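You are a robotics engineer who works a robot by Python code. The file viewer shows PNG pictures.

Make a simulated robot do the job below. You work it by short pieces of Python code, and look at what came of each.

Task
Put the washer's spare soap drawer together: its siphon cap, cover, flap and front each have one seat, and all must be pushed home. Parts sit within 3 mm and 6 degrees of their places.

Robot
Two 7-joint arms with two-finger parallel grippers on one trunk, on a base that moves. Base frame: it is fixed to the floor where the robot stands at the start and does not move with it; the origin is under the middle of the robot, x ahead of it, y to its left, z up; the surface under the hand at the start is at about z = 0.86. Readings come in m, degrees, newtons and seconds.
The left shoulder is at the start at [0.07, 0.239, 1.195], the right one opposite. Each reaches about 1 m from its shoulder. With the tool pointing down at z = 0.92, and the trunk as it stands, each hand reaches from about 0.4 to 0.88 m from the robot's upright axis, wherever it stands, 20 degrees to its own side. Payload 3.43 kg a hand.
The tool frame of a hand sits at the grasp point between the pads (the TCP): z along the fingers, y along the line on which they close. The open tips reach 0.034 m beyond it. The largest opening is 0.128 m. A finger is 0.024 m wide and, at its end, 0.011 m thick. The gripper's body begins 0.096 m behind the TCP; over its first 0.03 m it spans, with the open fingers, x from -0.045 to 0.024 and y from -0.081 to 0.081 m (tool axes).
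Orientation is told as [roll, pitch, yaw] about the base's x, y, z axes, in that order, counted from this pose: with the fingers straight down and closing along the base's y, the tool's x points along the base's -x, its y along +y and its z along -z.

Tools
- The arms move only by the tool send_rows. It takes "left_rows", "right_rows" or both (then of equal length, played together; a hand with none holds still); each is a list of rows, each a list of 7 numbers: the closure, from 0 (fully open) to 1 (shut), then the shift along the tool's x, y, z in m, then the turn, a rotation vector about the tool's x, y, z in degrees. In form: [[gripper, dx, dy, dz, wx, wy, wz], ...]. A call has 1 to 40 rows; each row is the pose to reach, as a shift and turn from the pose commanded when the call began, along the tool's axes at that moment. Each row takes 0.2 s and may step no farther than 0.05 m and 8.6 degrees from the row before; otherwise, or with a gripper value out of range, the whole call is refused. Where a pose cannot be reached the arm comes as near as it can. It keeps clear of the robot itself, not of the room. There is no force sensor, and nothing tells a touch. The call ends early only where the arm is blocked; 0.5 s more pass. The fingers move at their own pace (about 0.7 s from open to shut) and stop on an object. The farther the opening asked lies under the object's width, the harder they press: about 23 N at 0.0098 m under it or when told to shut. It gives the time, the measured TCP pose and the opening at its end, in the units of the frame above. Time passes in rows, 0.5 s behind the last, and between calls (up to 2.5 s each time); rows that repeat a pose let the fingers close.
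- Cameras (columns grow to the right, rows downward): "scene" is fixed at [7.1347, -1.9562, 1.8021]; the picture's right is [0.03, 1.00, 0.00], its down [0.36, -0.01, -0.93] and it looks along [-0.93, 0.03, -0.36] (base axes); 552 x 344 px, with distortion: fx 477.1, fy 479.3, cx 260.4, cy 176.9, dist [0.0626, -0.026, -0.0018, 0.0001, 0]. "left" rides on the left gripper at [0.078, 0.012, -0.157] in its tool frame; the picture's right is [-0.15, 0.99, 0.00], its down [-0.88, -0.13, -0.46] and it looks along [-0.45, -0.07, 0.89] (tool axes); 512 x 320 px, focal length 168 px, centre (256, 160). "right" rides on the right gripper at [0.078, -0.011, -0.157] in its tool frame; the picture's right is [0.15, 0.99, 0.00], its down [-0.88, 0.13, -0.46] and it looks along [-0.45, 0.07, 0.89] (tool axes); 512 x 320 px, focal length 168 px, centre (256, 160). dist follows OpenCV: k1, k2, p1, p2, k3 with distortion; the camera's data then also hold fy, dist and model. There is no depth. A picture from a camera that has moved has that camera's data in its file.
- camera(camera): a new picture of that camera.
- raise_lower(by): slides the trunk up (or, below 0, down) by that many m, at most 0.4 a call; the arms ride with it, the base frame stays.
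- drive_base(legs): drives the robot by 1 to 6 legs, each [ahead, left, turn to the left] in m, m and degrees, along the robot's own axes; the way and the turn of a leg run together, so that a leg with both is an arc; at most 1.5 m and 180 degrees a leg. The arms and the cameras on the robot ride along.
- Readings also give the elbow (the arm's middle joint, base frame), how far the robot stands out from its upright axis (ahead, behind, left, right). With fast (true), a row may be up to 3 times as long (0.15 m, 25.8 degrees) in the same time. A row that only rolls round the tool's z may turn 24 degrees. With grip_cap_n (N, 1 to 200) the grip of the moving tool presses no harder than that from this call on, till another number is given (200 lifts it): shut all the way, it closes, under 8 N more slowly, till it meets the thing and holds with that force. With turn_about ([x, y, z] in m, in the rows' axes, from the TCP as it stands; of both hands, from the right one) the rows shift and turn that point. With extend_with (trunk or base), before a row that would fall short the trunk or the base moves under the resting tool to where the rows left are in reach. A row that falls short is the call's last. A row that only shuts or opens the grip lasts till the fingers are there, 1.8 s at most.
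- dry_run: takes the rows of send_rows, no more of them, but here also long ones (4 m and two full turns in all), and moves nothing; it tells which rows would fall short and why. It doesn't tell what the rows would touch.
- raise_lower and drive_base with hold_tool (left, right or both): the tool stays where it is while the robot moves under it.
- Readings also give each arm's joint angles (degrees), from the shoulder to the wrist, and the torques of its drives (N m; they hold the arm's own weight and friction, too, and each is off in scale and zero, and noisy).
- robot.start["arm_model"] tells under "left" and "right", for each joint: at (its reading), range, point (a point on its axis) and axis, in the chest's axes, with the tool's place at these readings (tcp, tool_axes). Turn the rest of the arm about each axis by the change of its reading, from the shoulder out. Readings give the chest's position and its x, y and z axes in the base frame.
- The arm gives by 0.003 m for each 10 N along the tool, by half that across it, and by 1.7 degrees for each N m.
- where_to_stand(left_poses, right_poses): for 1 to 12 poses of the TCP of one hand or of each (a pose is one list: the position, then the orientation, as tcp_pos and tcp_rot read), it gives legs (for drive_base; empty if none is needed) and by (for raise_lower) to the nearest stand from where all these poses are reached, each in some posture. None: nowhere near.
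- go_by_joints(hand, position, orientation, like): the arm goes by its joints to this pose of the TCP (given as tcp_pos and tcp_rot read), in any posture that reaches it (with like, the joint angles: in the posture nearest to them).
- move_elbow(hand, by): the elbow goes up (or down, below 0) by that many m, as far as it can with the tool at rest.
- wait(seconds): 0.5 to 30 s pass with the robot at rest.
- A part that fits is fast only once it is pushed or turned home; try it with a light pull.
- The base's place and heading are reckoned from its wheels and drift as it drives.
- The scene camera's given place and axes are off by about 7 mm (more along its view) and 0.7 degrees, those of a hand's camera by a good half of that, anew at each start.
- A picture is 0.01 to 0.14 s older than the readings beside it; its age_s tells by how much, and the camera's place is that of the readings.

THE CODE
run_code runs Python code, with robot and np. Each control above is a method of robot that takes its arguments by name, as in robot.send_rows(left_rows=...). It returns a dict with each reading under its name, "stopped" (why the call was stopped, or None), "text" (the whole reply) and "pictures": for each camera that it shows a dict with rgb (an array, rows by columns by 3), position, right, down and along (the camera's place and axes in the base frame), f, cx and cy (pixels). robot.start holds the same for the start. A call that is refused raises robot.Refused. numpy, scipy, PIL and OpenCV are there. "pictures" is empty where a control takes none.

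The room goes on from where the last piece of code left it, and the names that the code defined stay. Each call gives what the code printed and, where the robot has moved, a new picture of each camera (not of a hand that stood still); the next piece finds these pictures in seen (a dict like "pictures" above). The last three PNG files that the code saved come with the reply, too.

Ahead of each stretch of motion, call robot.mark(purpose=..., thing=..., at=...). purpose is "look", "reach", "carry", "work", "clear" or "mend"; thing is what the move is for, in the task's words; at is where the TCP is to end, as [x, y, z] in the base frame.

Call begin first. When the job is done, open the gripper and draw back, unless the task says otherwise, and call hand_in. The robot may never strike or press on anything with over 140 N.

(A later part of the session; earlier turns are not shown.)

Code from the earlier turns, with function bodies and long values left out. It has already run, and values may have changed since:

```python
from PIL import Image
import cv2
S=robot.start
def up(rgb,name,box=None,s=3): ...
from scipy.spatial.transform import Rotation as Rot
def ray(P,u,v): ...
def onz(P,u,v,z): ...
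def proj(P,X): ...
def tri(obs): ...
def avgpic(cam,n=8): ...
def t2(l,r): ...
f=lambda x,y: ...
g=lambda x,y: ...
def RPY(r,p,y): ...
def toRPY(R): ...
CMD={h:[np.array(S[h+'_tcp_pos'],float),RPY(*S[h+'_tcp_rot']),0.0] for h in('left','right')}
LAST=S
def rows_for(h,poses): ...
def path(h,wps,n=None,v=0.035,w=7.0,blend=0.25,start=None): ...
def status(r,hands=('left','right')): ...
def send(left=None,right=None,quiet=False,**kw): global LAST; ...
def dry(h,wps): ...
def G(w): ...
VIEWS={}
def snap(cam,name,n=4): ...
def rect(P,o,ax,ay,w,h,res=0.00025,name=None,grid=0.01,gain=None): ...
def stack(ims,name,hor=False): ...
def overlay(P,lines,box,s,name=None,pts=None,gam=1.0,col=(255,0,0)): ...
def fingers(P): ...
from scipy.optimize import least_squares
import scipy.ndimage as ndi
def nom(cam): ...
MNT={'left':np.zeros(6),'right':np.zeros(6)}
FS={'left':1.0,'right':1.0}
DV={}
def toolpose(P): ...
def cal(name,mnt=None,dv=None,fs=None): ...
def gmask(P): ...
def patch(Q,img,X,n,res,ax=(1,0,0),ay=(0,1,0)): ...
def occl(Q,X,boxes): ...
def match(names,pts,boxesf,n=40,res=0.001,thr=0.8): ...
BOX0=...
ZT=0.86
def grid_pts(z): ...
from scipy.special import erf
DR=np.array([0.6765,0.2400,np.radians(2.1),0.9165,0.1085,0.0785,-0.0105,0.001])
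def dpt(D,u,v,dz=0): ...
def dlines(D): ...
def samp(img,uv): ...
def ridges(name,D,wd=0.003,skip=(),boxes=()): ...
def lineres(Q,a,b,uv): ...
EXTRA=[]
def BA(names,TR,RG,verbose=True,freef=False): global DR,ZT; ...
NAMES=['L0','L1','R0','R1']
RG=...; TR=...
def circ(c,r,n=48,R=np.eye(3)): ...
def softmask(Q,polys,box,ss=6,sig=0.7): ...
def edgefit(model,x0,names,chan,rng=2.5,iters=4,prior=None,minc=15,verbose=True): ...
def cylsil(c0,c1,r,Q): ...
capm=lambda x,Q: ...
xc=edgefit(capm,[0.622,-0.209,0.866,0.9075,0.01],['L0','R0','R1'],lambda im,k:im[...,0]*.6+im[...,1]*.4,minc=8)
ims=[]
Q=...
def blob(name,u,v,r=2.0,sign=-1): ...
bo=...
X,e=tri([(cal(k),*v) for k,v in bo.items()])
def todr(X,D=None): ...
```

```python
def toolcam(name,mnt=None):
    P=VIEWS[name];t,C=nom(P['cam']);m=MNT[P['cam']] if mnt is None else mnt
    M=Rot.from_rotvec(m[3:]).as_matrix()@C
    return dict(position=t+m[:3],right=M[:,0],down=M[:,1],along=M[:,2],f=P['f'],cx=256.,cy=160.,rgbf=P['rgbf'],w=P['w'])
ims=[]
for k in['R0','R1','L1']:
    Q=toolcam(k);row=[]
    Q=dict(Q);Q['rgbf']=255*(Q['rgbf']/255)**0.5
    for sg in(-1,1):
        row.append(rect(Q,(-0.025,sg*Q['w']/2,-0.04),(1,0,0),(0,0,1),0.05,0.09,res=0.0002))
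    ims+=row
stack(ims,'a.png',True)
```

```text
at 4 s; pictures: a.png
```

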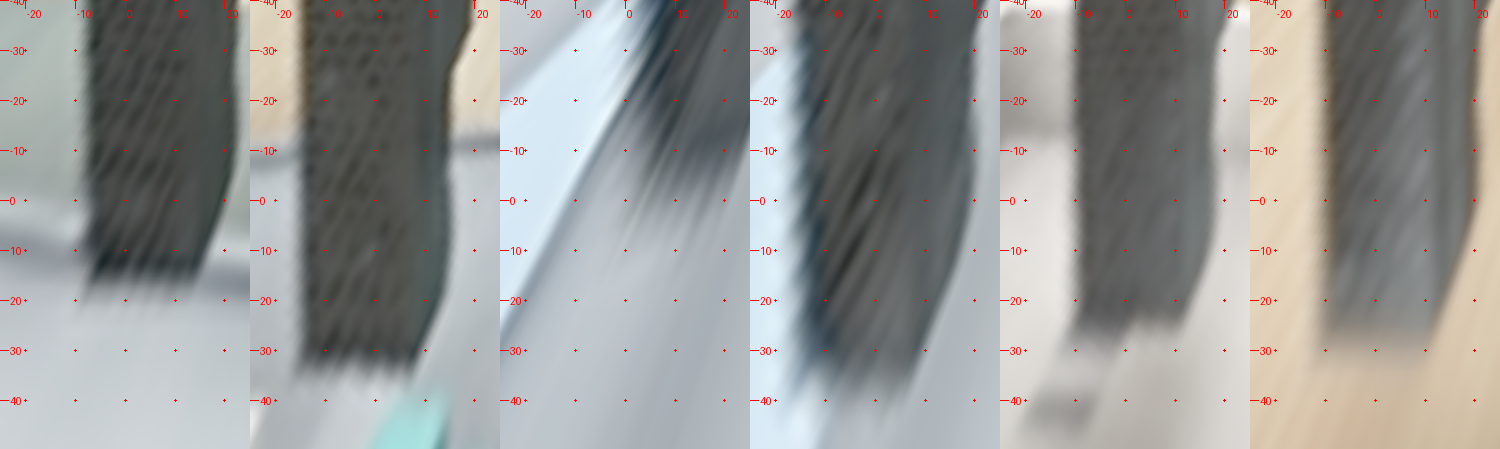

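```python
FG=np.array([0.011,0.031,0.0])  # half width, tip z, pad offset
def flines(F,w):
    out={}
    for sg in(-1,1):
        y=sg*(w/2+F[2])
        out[(sg,'far')]=(np.array([-F[0],y,-0.03]),np.array([-F[0],y,F[1]-0.006]))
        out[(sg,'tip')]=(np.array([-F[0]+0.004,y,F[1]]),np.array([F[0]-0.004,y,F[1]]))
        out[(sg,'top')]=(np.array([F[0],y+sg*0.002,F[1]]),np.array([F[0],y+sg*0.005,F[1]]))
    return out
def fedges(name,rng=3.0):
    Q=toolcam(name);img=Q['rgbf'].mean(2);out=[]
    for key,(a,b) in flines(FG,Q['w']).items():
        ua,ub=proj(Q,a),proj(Q,b);t=(ub-ua)/np.linalg.norm(ub-ua);n=np.array([-t[1],t[0]])
        inside=proj(Q,np.array([0.0,a[1]+key[0]*0.002,0.015]))
        if (inside-ua)@n>0: n=-n
        for s in np.linspace(0,1,{'far':8,'tip':4,'top':2}[key[1]]):
            u=ua+(ub-ua)*s;k=np.arange(-rng-2,rng+2.01,0.125)
            pr=np.mean([samp(img,u+n*k[:,None]+t*d) for d in(-0.7,0,0.7)],0)
            g=ndi.gaussian_filter1d(pr,3,order=1)*8;g[np.abs(k)>rng]=0;j=g.argmax()
            if g[j]>25 and abs(k[j])<rng-.1: out.append((name,key,u+n*k[j]))
    return out
def fres(FE,m,F):
    r=[];grp={}
    for k,key,u in FE: grp.setdefault((k,key),[]).append(u)
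    out={}
    for (k,key),us in grp.items():
        Q=toolcam(k,m[VIEWS[k]['cam']]);out[(k,key)]=lineres(Q,*flines(F,Q['w'])[key],np.array(us))
    return out
MNT['right'][1]=0.0016;MNT['left'][1]=0.0016
for it in range(2):
    FE=sum([fedges(k) for k in NAMES],[])
    def rr(x):
        m={'left':np.r_[x[:3]*1e-3,MNT['left'][3:]],'right':np.r_[x[3:6]*1e-3,MNT['right'][3:]]}
        return np.r_[np.concatenate(list(fres(FE,m,x[6:]*1e-3).values()))/0.3,x[:6]/3,(x[6]-12)/2,(x[7]-34)/2,x[8]/0.5]
    so=least_squares(rr,np.r_[MNT['left'][:3],MNT['right'][:3],FG]*1e3,loss='soft_l1')
    print(so.x.round(2),np.sqrt(np.diag(np.linalg.inv(so.jac.T@so.jac))).round(2));FG=so.x[6:]*1e-3
    m={'left':np.r_[so.x[:3]*1e-3,MNT['left'][3:]],'right':np.r_[so.x[3:6]*1e-3,MNT['right'][3:]]}
    MNT.update(m)
for k,v in fres(FE,m,FG).items(): print(k,v.round(2))
```

```text
[-0.4   1.58  3.7   3.33  1.38  0.17 11.41 32.67  1.09] [0.24 0.08 1.94 0.3  0.07 1.93 0.12 1.91 0.17]
[-3.000e-01  1.570e+00  3.600e+00  3.470e+00  1.350e+00 -3.000e-02
  1.146e+01  3.283e+01  1.200e+00] [0.24 0.08 1.89 0.3  0.07 1.87 0.11 1.85 0.17]
('L0', (-1, 'far')) [ 0.23  0.11  0.11  0.11 -0.02 -0.02 -0.02 -0.14]
('L0', (-1, 'tip')) [-0.26 -0.39 -0.39 -0.39]
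('L0', (-1, 'top')) [-0.79 -0.41]
('L0', (1, 'far')) [ 0.1  -0.03  0.1  -0.02  0.1  -0.15 -0.02 -0.27]
('L0', (1, 'tip')) [-0.4 -0.4]
('L0', (1, 'top')) [-0.21 -0.46]
('L1', (-1, 'far')) [ 0.11  0.11  0.23  0.23 -0.02 -0.02 -0.14 -0.14]
('L1', (-1, 'tip')) [ 0.61  0.74 -0.26 -0.26]
('L1', (-1, 'top')) [-0.66 -0.41]
('L1', (1, 'far')) [ 0.22  0.1   0.35  0.23  0.23  0.23  0.23 -0.02]
('L1', (1, 'tip')) [-0.28 -0.4  -0.4 ]
('L1', (1, 'top')) [-0.21 -0.34]
('R0', (-1, 'far')) [ 0.21  0.21  0.09  0.09  0.09  0.22 -0.15  0.1 ]
('R0', (-1, 'tip')) [-0.4  -0.41 -0.41 -0.28]
('R0', (-1, 'top')) [-0.28 -0.03]
('R0', (1, 'far')) [ 0.01  0.01 -0.12 -0.12 -0.12  0.01  0.01  0.13]
('R0', (1, 'tip')) [ 0.01  0.13 -0.12 -0.24]
('R0', (1, 'top')) [ 0.03 -0.34]
('R1', (-1, 'far')) [ 0.03 -0.1   0.03 -0.1   0.03  0.28 -0.1  -0.23]
('R1', (-1, 'tip')) [ 0.15  0.27  0.02 -0.1 ]
('R1', (-1, 'top')) [-0.28  0.09]
('R1', (1, 'far')) [ 0.19 -0.05  0.07  0.08  0.2   0.2   0.21  0.21]
('R1', (1, 'tip')) [ 0.08 -0.3  -0.3  -0.42]
('R1', (1, 'top')) [-0.09 -0.47]
at 4 s; pictures: none, as the robot has not moved
```

```python
AO={'left':np.zeros(3),'right':np.zeros(3)}
def BA(names,TR,RG,FE,verbose=True,freef=False,sa=0.0007,epoch=None):
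    global DR,ZT,FG,AOL
    nv=len(names);idx={k:i for i,k in enumerate(names)}
    isl=np.array([VIEWS[k]['cam']=='left' for k in names])
    x0=np.r_[MNT['left']*1e3,MNT['right']*1e3,np.concatenate([DV.get(k,np.zeros(6)) for k in names])*1e3,DR*1e3,ZT*1e3,(FS['left']-1)*1e3,(FS['right']-1)*1e3,FG*1e3,np.zeros(6)]
    ob={k:([],[],[]) for k in names}
    for j,(X,obs) in enumerate(TR):
        for k,uv,W in obs:
            if k in ob: ob[k][0].append(j);ob[k][1].append(uv);ob[k][2].append(W)
    ob={k:(np.array(a,int),np.array(b),np.array(c)) for k,(a,b,c) in ob.items() if len(a)}
    rg={}
    for k,ln,uv,sg in RG:
        if k in idx: rg.setdefault((k,ln),[]).append((*uv,sg))
    rg={k:np.array(v) for k,v in rg.items()}
    X0=np.array([t[0] for t in TR]); ismat=(X0[:,1]<0.02)&(X0[:,1]>-0.42)
    o=12+6*nv
    def unpack(x):
        x=x*1e-3;m={'left':x[:6],'right':x[6:12]};dv=x[12:12+6*nv].reshape(nv,6)
        fs={'left':1+x[o+9],'right':1+x[o+10]}
        return m,dv,x[o:o+8],x[o+8],fs,x[o+11:o+14],x[o+14:o+20],{k:cal(k,m[VIEWS[k]['cam']],dv[idx[k]],fs[VIEWS[k]['cam']]) for k in names}
    def res(x,parts=False):
        m,dv,D,zt,fs,F,ao,Q=unpack(x)
        X=X0.copy();X[:,2]=zt+ismat*0.001
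        for it in range(3):
            H=np.zeros((len(X),2,2))+1e-3*np.eye(2);g=np.zeros((len(X),2));r1=[]
            for k,(j,uv,W) in ob.items():
                p=proj(Q[k],X[j]);e=np.einsum('nij,nj->ni',W,uv-p);r1.append(e.ravel())
                if it<2:
                    J=np.stack([proj(Q[k],X[j]+[1e-4,0,0])-p,proj(Q[k],X[j]+[0,1e-4,0])-p],2)/1e-4;J=W@J
                    np.add.at(H,j,J.transpose(0,2,1)@J);np.add.at(g,j,np.einsum('nji,nj->ni',J,e))
            if it<2: X[:,:2]+=np.linalg.solve(H,g[...,None])[...,0]
        r1=np.concatenate(r1)
        Ls=dlines(D)
        r2={k:lineres(Q[k[0]],*Ls[k[1]],v[:,:2]) for k,v in rg.items()}
        r2v=np.concatenate([r2[k]/rg[k][:,2]*min(1,np.sqrt(4/len(rg[k]))) for k in rg])
        r3=[np.zeros(0)]
        for e in EXTRA:
            e=[q for q in e if q[0] in idx]
            if len(e)<2: continue
            A=np.zeros((3,3));b=np.zeros(3)
            for k,u,v,sg in e:
                oo,d=ray(Q[k],u,v);M=(np.eye(3)-np.outer(d,d))/(sg*max(0.1,oo[2]-0.88))**2;A+=M;b+=M@oo
            Y=np.linalg.solve(A,b)
            r3+= [(proj(Q[k],Y)-[u,v])/sg for k,u,v,sg in e]
        r3=np.concatenate(r3)
        r4=np.concatenate(list(fres(FE,m,F).values()))/0.45
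        dd=dv-isl[:,None]*ao
        pri=np.r_[[q for c in m for q in np.r_[m[c][:3]/0.003,m[c][3:]/0.006]],(dd/np.array([4e-4]*3+[8e-4]*3)).ravel(),[(fs[c]-1)/(0.01 if freef else 0.0005) for c in fs],(F-[0.0115,0.033,0.0008])/[0.001,0.0015,0.0008],ao/np.array([sa]*3+[sa*1.5]*3)]
        if parts: return r1,r2,r3,r4
        def rob(r): return np.sign(r)*np.sqrt(2*4*(np.sqrt(1+r*r/4)-1))
        return np.r_[rob(r1),rob(r2v),rob(r3),rob(r4),pri]
    so=least_squares(res,x0,x_scale=1.0,method='trf',max_nfev=15,ftol=1e-4)
    m,dv,DR,ZT,fs,FG,AOL,Q=unpack(so.x);MNT.update(m);FS.update(fs)
    for k in names: DV[k]=dv[idx[k]]
    sd=np.sqrt(np.diag(np.linalg.pinv(so.jac.T@so.jac)))
    r1,r2,r3,r4=res(so.x,True)
    if verbose:
        for i,c in enumerate(m): print(c,'dt mm',(m[c][:3]*1e3).round(2),'+-',sd[6*i:6*i+3].round(2),'rot deg',np.degrees(m[c][3:]).round(2),'+-',np.degrees(sd[6*i+3:6*i+6]*1e-3).round(2),'f',round(fs[c],4))
        for k in names: print(' ',k,(DV[k][:3]*1e3).round(2),np.degrees(DV[k][3:]).round(2),'np',len(ob[k][0]) if k in ob else 0,' '.join('%s:%d/%.2f'%(a[1],len(v),v.mean()) for a,v in r2.items() if a[0]==k))
        print('DR',(DR*1e3).round(2),'yaw',np.degrees(DR[2]).round(2),'ZT',round(ZT,4),'sd',sd[o:o+9].round(2),'FG',(FG*1e3).round(2),'AOL',(AOL*1e3).round(2));print('rms patch',r1.std().round(2),'extra',r3.std().round(2) if len(r3) else None,'fing',r4.std().round(2),'cost',round(so.cost,1))
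np.set_printoptions(suppress=True,linewidth=160)
EXTRA.append([(k,*v,0.25) for k,v in bo.items()])
BA(NAMES,TR,RG,FE)
xc=edgefit(capm,xc,['L0','R0','R1'],lambda im,k:im[...,0]*.6+im[...,1]*.4,minc=8);print(xc.round(4))
print(tri([(cal(k),*v) for k,v in bo.items()]))
```

```text
left dt mm [-0.38  1.81  2.89] +- [0.41 0.39 1.33] rot deg [ 0.05 -0.06  0.13] +- [0.1  0.12 0.09] f 0.9999
right dt mm [ 3.43  1.78 -0.35] +- [0.41 0.25 1.37] rot deg [ 0.16 -0.08  0.1 ] +- [0.06 0.07 0.08] f 1.0002
  L0 [0.14 0.36 0.47] [0.03 0.   0.05] np 33 near:12/0.00 far:9/-0.09 ym:12/-0.02 yp:3/-0.37 div:13/-0.21 cross:6/-0.03
  L1 [0.18 0.27 0.14] [-0.1  -0.02  0.01] np 18 near:12/0.03 far:12/0.02 ym:9/0.10 yp:4/0.47 div:17/0.00 cross:1/0.20
  R0 [ 0.22  0.25 -0.31] [ 0.    0.01 -0.03] np 44 near:12/-0.06 ym:8/-0.04 yp:15/-0.09 div:11/0.03 cross:6/-0.06
  R1 [-0.26 -0.33  0.22] [-0.02 -0.    0.03] np 29 far:5/0.04 ym:15/-0.07 div:6/0.12
DR [675.97 241.21 -40.94 915.6  108.49  78.41 -10.43   1.46] yaw -2.35 ZT 0.8611 sd [0.69 0.59 1.82 1.44 0.19 0.16 0.16 0.21 1.47] FG [11.38 32.37  1.15] AOL [ 0.14  0.27  0.26 -0.43 -0.12  0.39]
rms patch 0.59 extra 0.62 fing 0.45 cost 85.2
[('L0', 42, 0.06, 0.21), ('R0', 42, -0.09, 0.28), ('R1', 42, 0.01, 0.26)]
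[ 0.6222 -0.2098  0.866   0.9042  0.0097]
(array([0.60756322, 0.27879124, 0.89740972]), [array([-0.2 ,  0.03]), array([ 0.37, -0.14]), array([-0.04,  0.02])])
at 4 s; pictures: none, as the robot has not moved
```

```python
robot.mark(purpose='reach',thing='siphon cap',at=[0.622,-0.2105,0.917])
Rd=RPY(0,0,0)
pr=path('right',[((0.622,-0.2107,0.917),Rd,G(0.04))],n=6)
pr+= [(pr[-1][0],Rd,G(0.04))]+[(pr[-1][0],Rd,g) for g in (G(0.025),G(0.012),1.0)]
pl=path('left',[((0.675,0.41,0.975),RPY(-12,0,0),G(0.07)),((0.68,0.475,0.925),RPY(-20,0,0),G(0.045))],n=10)
r=send(left=pl,right=pr)
R2=snap('right','R2');L2=snap('left','L2')
up(R2['rgb'],'r.png',(190,90,430,230),6)
up(L2['rgb'],'l.png',(40,40,300,220),5)
```

```text
left pos [0.6793 0.4768 0.9286] rot [-20.0, 0.3, 0.1] w 0.0445 err mm [-0.7  1.8  3.6] deg [-0.   0.3  0.1]
   q [79.7, 55.3, -78.5, 64.4, -76.8, 87.2, -172.0] tau [33.82, 5.02, 8.63, -2.82, 0.2, 0.17, 0.31]
right pos [ 0.621  -0.2115  0.9181] rot [0.0, 0.0, 0.0] w 0.02 err mm [-1.  -0.8  1.1] deg [0. 0. 0.]
   q [87.1, 39.5, -91.8, 99.7, -93.1, 86.6, -119.7] tau [25.52, -0.83, 10.02, 1.35, 0.1, 0.28, 0.05]
t 7.1 stopped None base [0.0012, -0.0021, 0.3] chest [0.0052, 0.0014, 1.1968]
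at 7 s; pictures: scene, right, left, r.png, l.png
```

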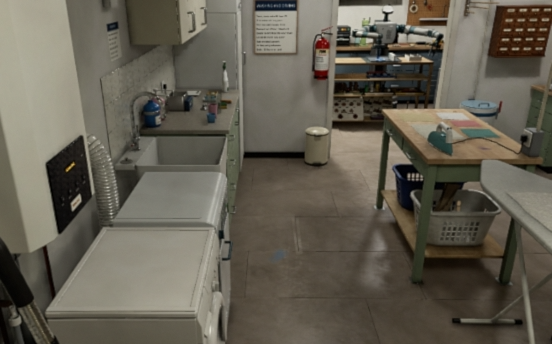

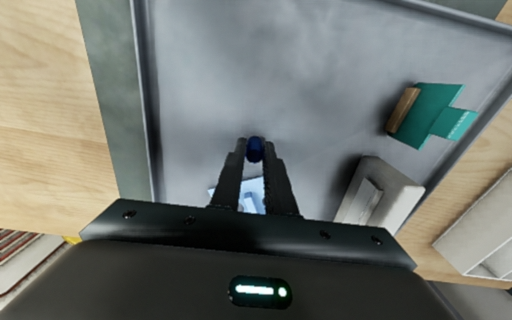

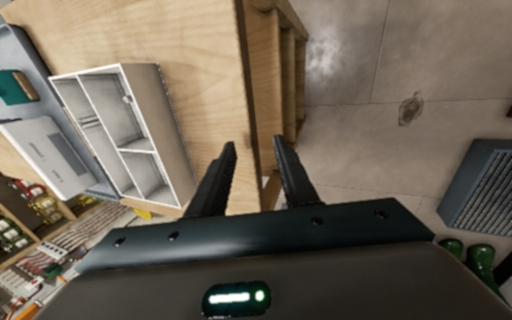

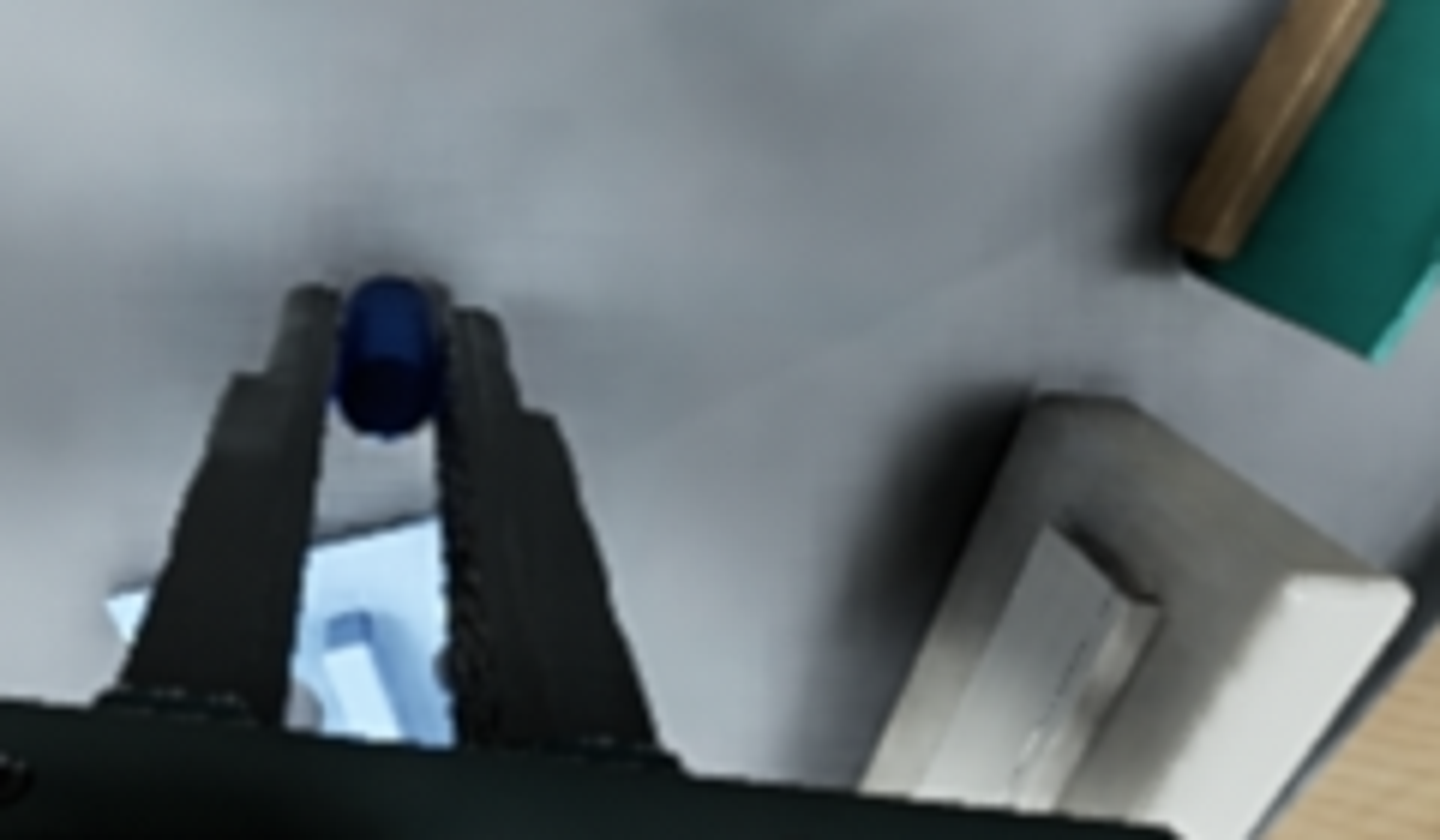

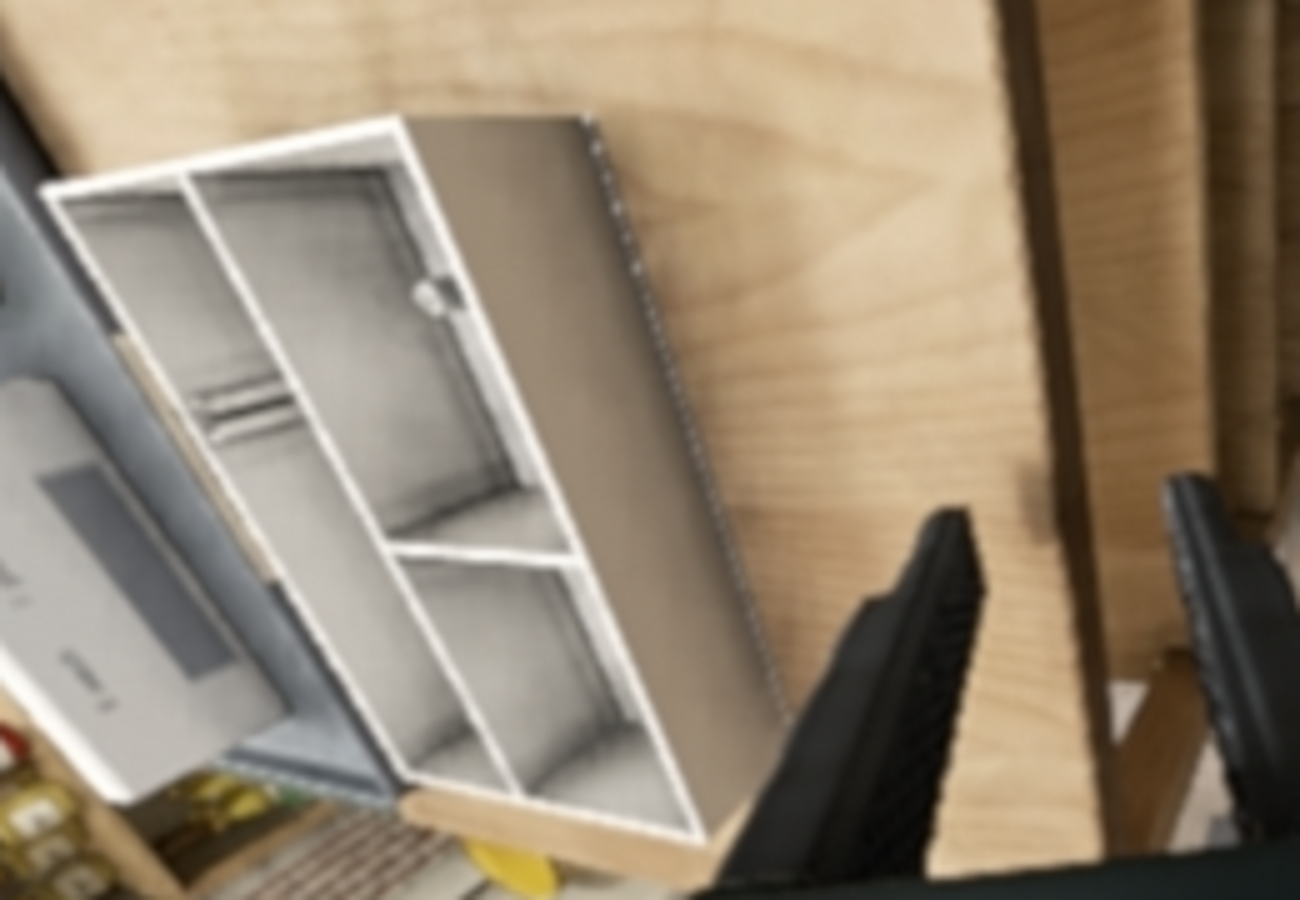

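```python
wps=[((0.622,-0.205,1.0),Rd,1),((0.618,-0.13,1.025),Rd,1),((0.610,0.20,1.025),Rd,1),((0.608,0.2785,0.998),Rd,1)]
dry('right',wps+[((0.608,0.2785,0.915),Rd,1)])
d=robot.dry_run(right_rows=rows_for('right',[(np.array(a),b,c) for a,b,c in wps+[((0.608,0.2785,0.915),Rd,1)]]))
if 'every row is in reach' in d['text']:
    robot.mark(purpose='carry',thing='siphon cap',at=[0.608,0.2785,0.998])
    r=send(right=path('right',wps));status(r,['left'])
    R3=snap('right','R3');L3=snap('left','L3')
    up(R3['rgb'],'r.png',(150,40,370,210),6)
    up(L3['rgb'],'l.png',(20,40,220,220),5)
```

```text
right hand would fall short: row 4, 5 (row 4: joint 2 at its end (1 is at the shoulder); short by 0.019 m and 0.0 degrees; no clear posture reaches the last pose from here; it does with the base 0.1 m ahead and 0.0 to the left; it does with the tool turned by [15.0, 0.0, 0.0] degrees about the base axes; with extend_with the robot looks for a place from which the rows are in reach)
at 7 s; pictures: scene
```

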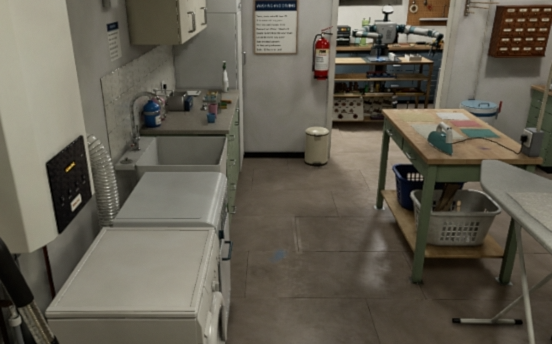

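```python
a=rect(cal('R0'),(0.0,-0.6,0.0),(0,1,0),(1,0,0),1.8,0.6,res=0.0015,grid=0.1)
b=rect(cal('R0'),(0.0,-0.6,0.25),(0,1,0),(1,0,0),1.8,0.6,res=0.0015,grid=0.1)
c=rect(cal('L0'),(0.0,-0.6,0.25),(0,1,0),(1,0,0),1.8,0.6,res=0.0015,grid=0.1)
stack([a,b,c],'a.png')
w=robot.where_to_stand(right_poses=[[0.608,0.279,0.915,0,0,0],[0.608,0.279,1.0,0,0,0],[0.72,-0.2,0.915,0,0,24],[0.623,0.277,0.96,0,0,-92]],
 left_poses=[[0.554,-0.04,0.94,0,0,0],[0.635,0.198,0.935,0,0,88],[0.71,-0.05,0.94,0,0,180],[0.80,0.235,0.94,0,0,88],[0.80,0.235,1.02,0,0,88]])
print(w['text'])
```

```text
legs: [[0.075, 0.225, 0.0], [0.0, 0.0, -15.0]]
by: 0.0
at 7 s; pictures: scene, a.png
```

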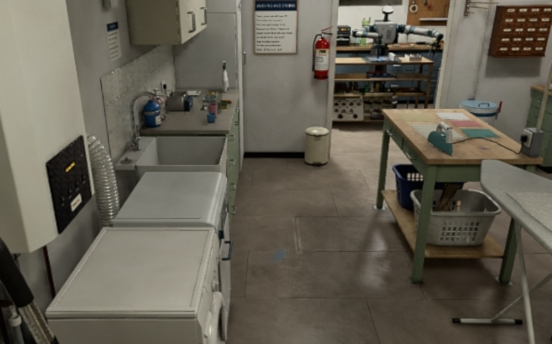

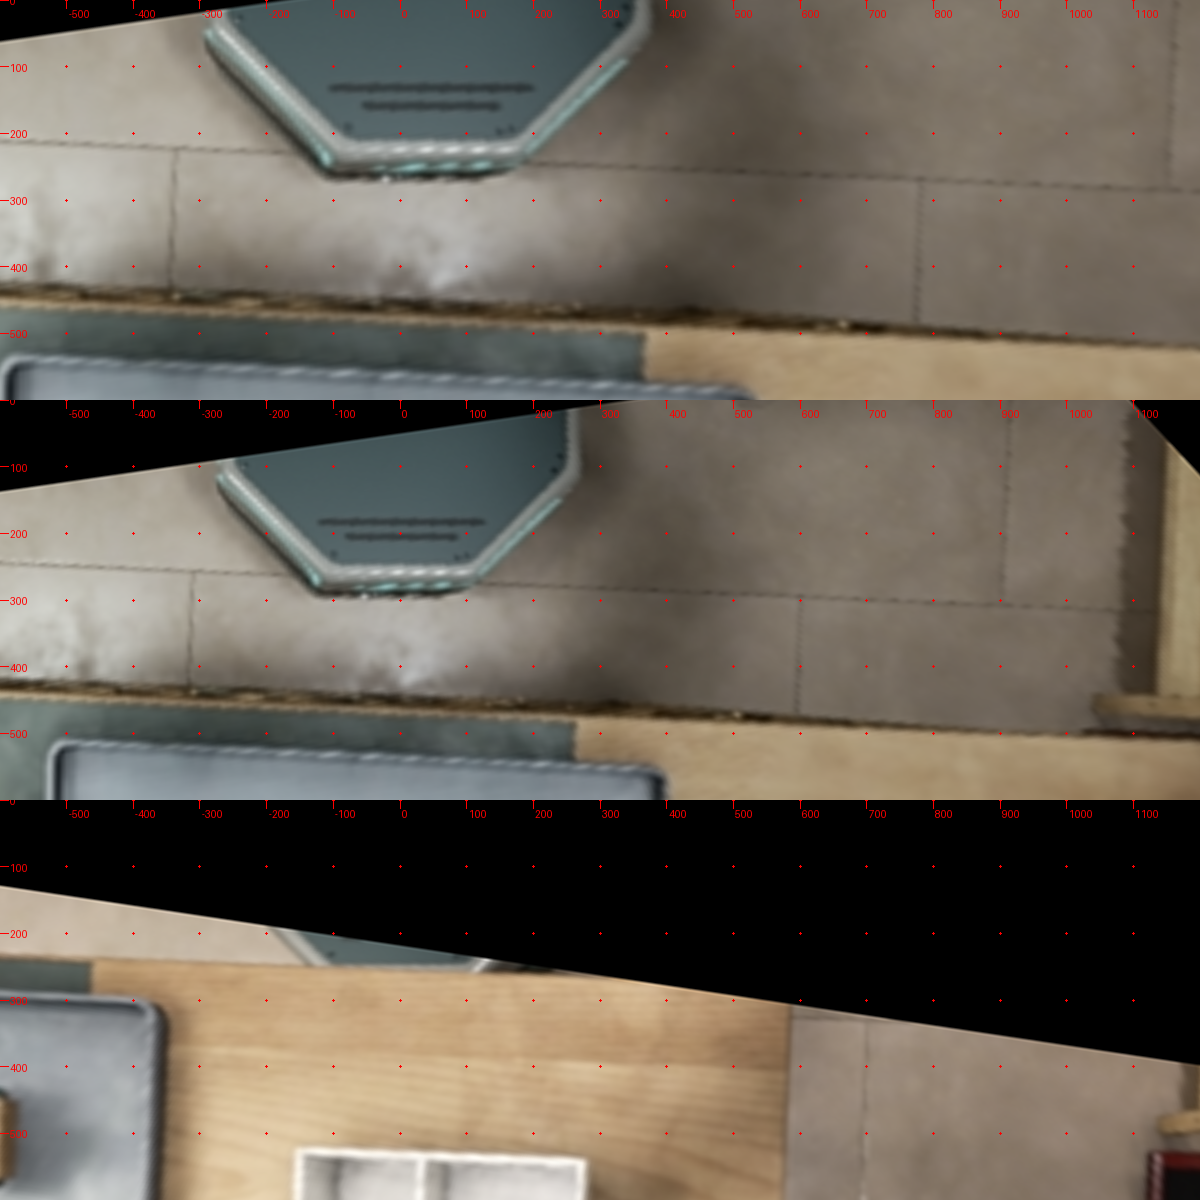

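```python
RP=[[0.608,0.279,0.915,0,0,0],[0.608,0.279,1.0,0,0,0],[0.72,-0.2,0.915,0,0,24],[0.623,0.277,0.96,0,0,-92]]
LP=[[0.554,-0.04,0.94,0,0,0],[0.635,0.198,0.935,0,0,88],[0.71,-0.05,0.94,0,0,180],[0.80,0.235,0.94,0,0,88],[0.80,0.235,1.02,0,0,88]]
for dx,dy in[(0.05,0.08),(0.06,0.06),(0.05,0.11),(0.07,0.10)]:
    out=[]
    for h,PP in(('right',RP),('left',LP)):
        for p in PP:
            q=[p[0]-dx,p[1]-dy]+p[2:]
            w=robot.where_to_stand(**{h+'_poses':[q]})
            out.append((h[0],w.get('legs'),w.get('by')))
    print(dx,dy,out)
AM=S['arm_model']
def fk(h,q):
    m=AM[h];R=np.eye(3);t=np.zeros(3);pts=[]
    for a,p,q0,qi in zip(m['axis'],m['point'],m['at'],q):
        a=np.array(a);p=np.array(p);pts.append(R@p+t)
        Rj=Rot.from_rotvec(a/np.linalg.norm(a)*np.radians(qi-q0)).as_matrix()
        t=t+R@(p-Rj@p);R=R@Rj
    return R@np.array(m['tcp'])+t,R@np.array(m['tool_axes']).T,pts
for h in('left','right'):
    p,R,_=fk(h,LAST[h+'_joint angles']);CA=np.array(LAST['chest axes']).T
    print(CA@p+LAST['chest position'],toRPY(CA@R),LAST[h+'_tcp_pos'])
def ik(h,pos,R,q0,chest):
    lo,hi=np.array(AM[h]['range']).T
    def f(q):
        p,Rq,_=fk(h,q);return np.r_[(p+chest-pos)*1e3,Rot.from_matrix(Rq@R.T).as_rotvec(degrees=True)*3,(q-q0)*0.01]
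    so=least_squares(f,np.clip(q0,lo+1,hi-1),bounds=(lo,hi));return so.x.round(0),np.abs(so.fun[:6]).max().round(1)
ch=np.array([0.055,0.08,1.195])
for h,PP in(('right',RP),('left',LP)):
    for p in PP:
        q0=np.array([90,20,-90,80,-90,90,-120+(p[5] if h=='left' else -p[5])],float)
        print(h,p,*ik(h,np.array(p[:3]),RPY(*p[3:]),q0,ch))
```

```text
0.05 0.08 [('r', [[0.075, 0.0, 0.0]], 0.0), ('r', [[0.0, 0.075, 0.0]], 0.0), ('r', [], 0.0), ('r', [[0.075, 0.0, 0.0]], 0.0), ('l', [], 0.0), ('l', [], 0.0), ('l', [[0.075, -0.075, 0.0]], 0.0), ('l', [[0.075, 0.0, 0.0]], 0.0), ('l', [[0.075, 0.0, 0.0]], 0.0)]
0.06 0.06 [('r', [[0.0, 0.075, 0.0]], 0.0), ('r', [[0.075, 0.0, 0.0]], 0.0), ('r', [], 0.0), ('r', [[0.0, 0.0, 15.0]], 0.0), ('l', [], 0.0), ('l', [], 0.0), ('l', [[0.075, 0.0, 0.0]], 0.0), ('l', [[0.075, 0.0, 0.0]], 0.0), ('l', [[0.075, 0.0, 0.0]], 0.0)]
0.05 0.11 [('r', [[0.0, 0.075, 0.0]], 0.0), ('r', [[0.0, 0.075, 0.0]], 0.0), ('r', [], 0.0), ('r', [[0.0, 0.075, 0.0]], 0.0), ('l', [], 0.0), ('l', [], 0.0), ('l', [[0.075, -0.075, 0.0]], 0.0), ('l', [[0.075, 0.0, 0.0]], 0.0), ('l', [[0.075, -0.075, 0.0]], 0.0)]
0.07 0.1 [('r', [[0.075, 0.0, 0.0]], 0.0), ('r', [[0.0, 0.075, 0.0]], 0.0), ('r', [], 0.0), ('r', [[0.0, 0.075, 0.0]], 0.0), ('l', [], 0.0), ('l', [], 0.0), ('l', [[0.075, -0.075, 0.0]], 0.0), ('l', [[0.075, 0.0, 0.0]], 0.0), ('l', [[0.075, 0.0, 0.0]], 0.0)]
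[0.67493214 0.47587273 0.93039384] [-20.00726104  -0.08058235  -0.03161283] [0.6793, 0.4768, 0.9286]
[ 0.61686841 -0.21008634  0.92197357] [-0.00693378 -0.3265935   0.03710455] [0.621, -0.2115, 0.9181]
right [0.608, 0.279, 0.915, 0, 0, 0] [ 86. -10. -92.  72. -93.  88. -97.] 0.0
right [0.608, 0.279, 1.0, 0, 0, 0] [ 93. -10. -88.  73. -87.  92. -97.] 0.0
right [0.72, -0.2, 0.915, 0, 0, 24] [  86.   41.  -92.   87.  -92.   86. -158.] 0.0
right [0.623, 0.277, 0.96, 0, 0, -92] [ 90. -11. -90.  70. -90.  90.  -8.] 0.0
left [0.554, -0.04, 0.94, 0, 0, 0] [ 88.   2. -91.  96. -92.  89. -85.] 0.0
left [0.635, 0.198, 0.935, 0, 0, 88] [ 88.  31. -91. 104. -92.  88. -19.] 0.0
left [0.71, -0.05, 0.94, 0, 0, 180] [ 88.  -6. -91.  60. -91.  89.  66.] 0.0
left [0.8, 0.235, 0.94, 0, 0, 88] [ 88.  21. -91.  64. -91.  88. -49.] 0.0
left [0.8, 0.235, 1.02, 0, 0, 88] [ 94.  21. -88.  63. -88.  95. -49.] 0.0
at 7 s; pictures: scene
```

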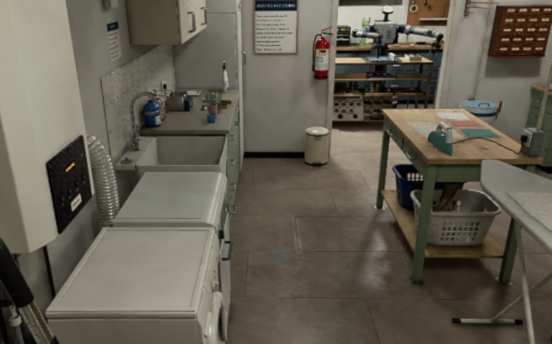

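```python
robot.mark(purpose='carry',thing='siphon cap',at=[0.608,0.2785,0.998])
r=send(right=path('right',[((0.622,-0.2107,1.02),Rd,1)]))
b0=np.array(r['robot x, y, heading'])
r=robot.drive_base(legs=[[0.06,0.08,0]],hold_tool='left');LAST=r
b1=np.array(r['robot x, y, heading'])
Rz=Rot.from_euler('z',b1[2]-b0[2],degrees=True).as_matrix()
CMD['right'][0]=Rz@(CMD['right'][0]-[b0[0],b0[1],0])+[b1[0],b1[1],0];CMD['right'][1]=Rz@CMD['right'][1]
status(r)
wps=[((0.625,0.20,1.02),Rd,1),((0.608,0.2785,0.998),Rd,1)]
dry('right',wps+[((0.608,0.2785,0.915),Rd,1)])
```

```text
right pos [ 0.6208 -0.2099  1.0205] rot [0.0, 0.0, 0.0] w 0.02 err mm [-1.2  0.8  0.5] deg [0. 0. 0.]
   q [94.7, 39.4, -87.4, 99.4, -85.7, 94.8, -119.8] tau [25.32, -1.51, 9.87, 0.64, 0.07, 0.25, 0.03]
t 9.0 stopped None base [0.0012, -0.0021, 0.3] chest [0.0052, 0.0013, 1.1968]
left pos [0.6803 0.4726 0.9276] rot [-20.0, 0.1, 0.0] w 0.0445 err mm [ 0.3 -2.4  2.6] deg [-0.   0.1  0. ]
   q [77.3, 61.2, -78.0, 88.9, -78.2, 81.6, -154.1] tau [29.23, 5.5, 10.52, -2.64, 0.26, 0.13, 0.23]
right pos [ 0.6808 -0.134   1.0193] rot [0.0, 0.0, 0.0] w 0.02 err mm [-1.5 -3.1 -0.7] deg [0.  0.  0.1]
   q [94.7, 39.5, -87.3, 99.4, -85.7, 94.8, -119.8] tau [24.66, -2.59, 9.91, 0.17, 0.05, 0.18, -0.03]
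t 11.8 stopped None base [0.0619, 0.0788, 0.2] chest [0.0652, 0.0769, 1.1973]
every row is in reach
at 12 s; pictures: scene, right, left
```

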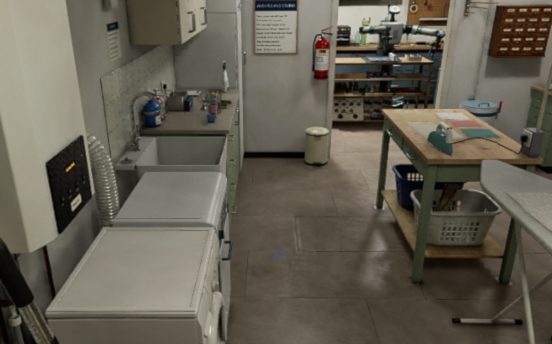

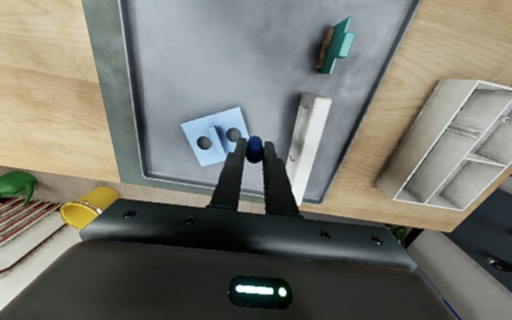

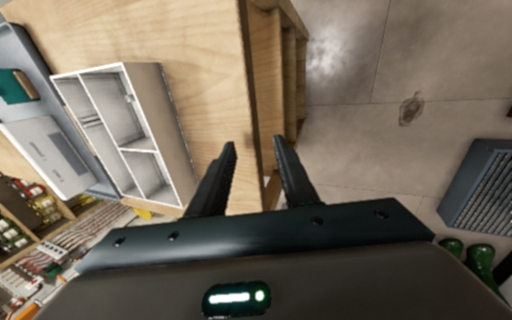

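```python
CMD['right']=[np.array([0.6818,-0.1348,1.020]),Rd,1.0]
CMD['left']=[np.array([0.6803,0.4726,0.9272]),RPY(-20,0,0),G(0.045)]
R3=snap('right','R3');L3=snap('left','L3')
r=send(right=path('right',wps));status(r,['left'])
R4=snap('right','R4');L4=snap('left','L4')
up(R4['rgb'],'r.png',(150,40,370,210),6)
up(L4['rgb'],'l.png',(20,40,220,220),5)
up(R3['rgb'],'r3.png',(170,10,370,210),6)
```

```text
right pos [0.6056 0.2802 0.9987] rot [0.0, 0.0, 0.0] w 0.02 err mm [-2.4  1.7  0.7] deg [0. 0. 0.]
   q [93.5, -9.8, -88.3, 76.5, -87.1, 91.8, -93.7] tau [25.67, -0.91, 9.76, 0.42, 0.06, 0.17, 0.05]
t 15.2 stopped None base [0.0619, 0.0788, 0.2] chest [0.0668, 0.0803, 1.1966]
left pos [0.6798 0.4733 0.9276] rot [-20.0, 0.1, 0.0] w 0.0445 err mm [-0.5  0.7  0.4] deg [-0.   0.1  0. ]
   q [77.3, 61.0, -78.0, 89.0, -78.4, 81.6, -153.9] tau [29.53, 5.69, 10.21, -2.88, 0.29, 0.05, 0.22]
t 15.2 stopped None base [0.0619, 0.0788, 0.2] chest [0.0668, 0.0803, 1.1966]
at 15 s; pictures: scene, right, r.png, l.png, r3.png
```

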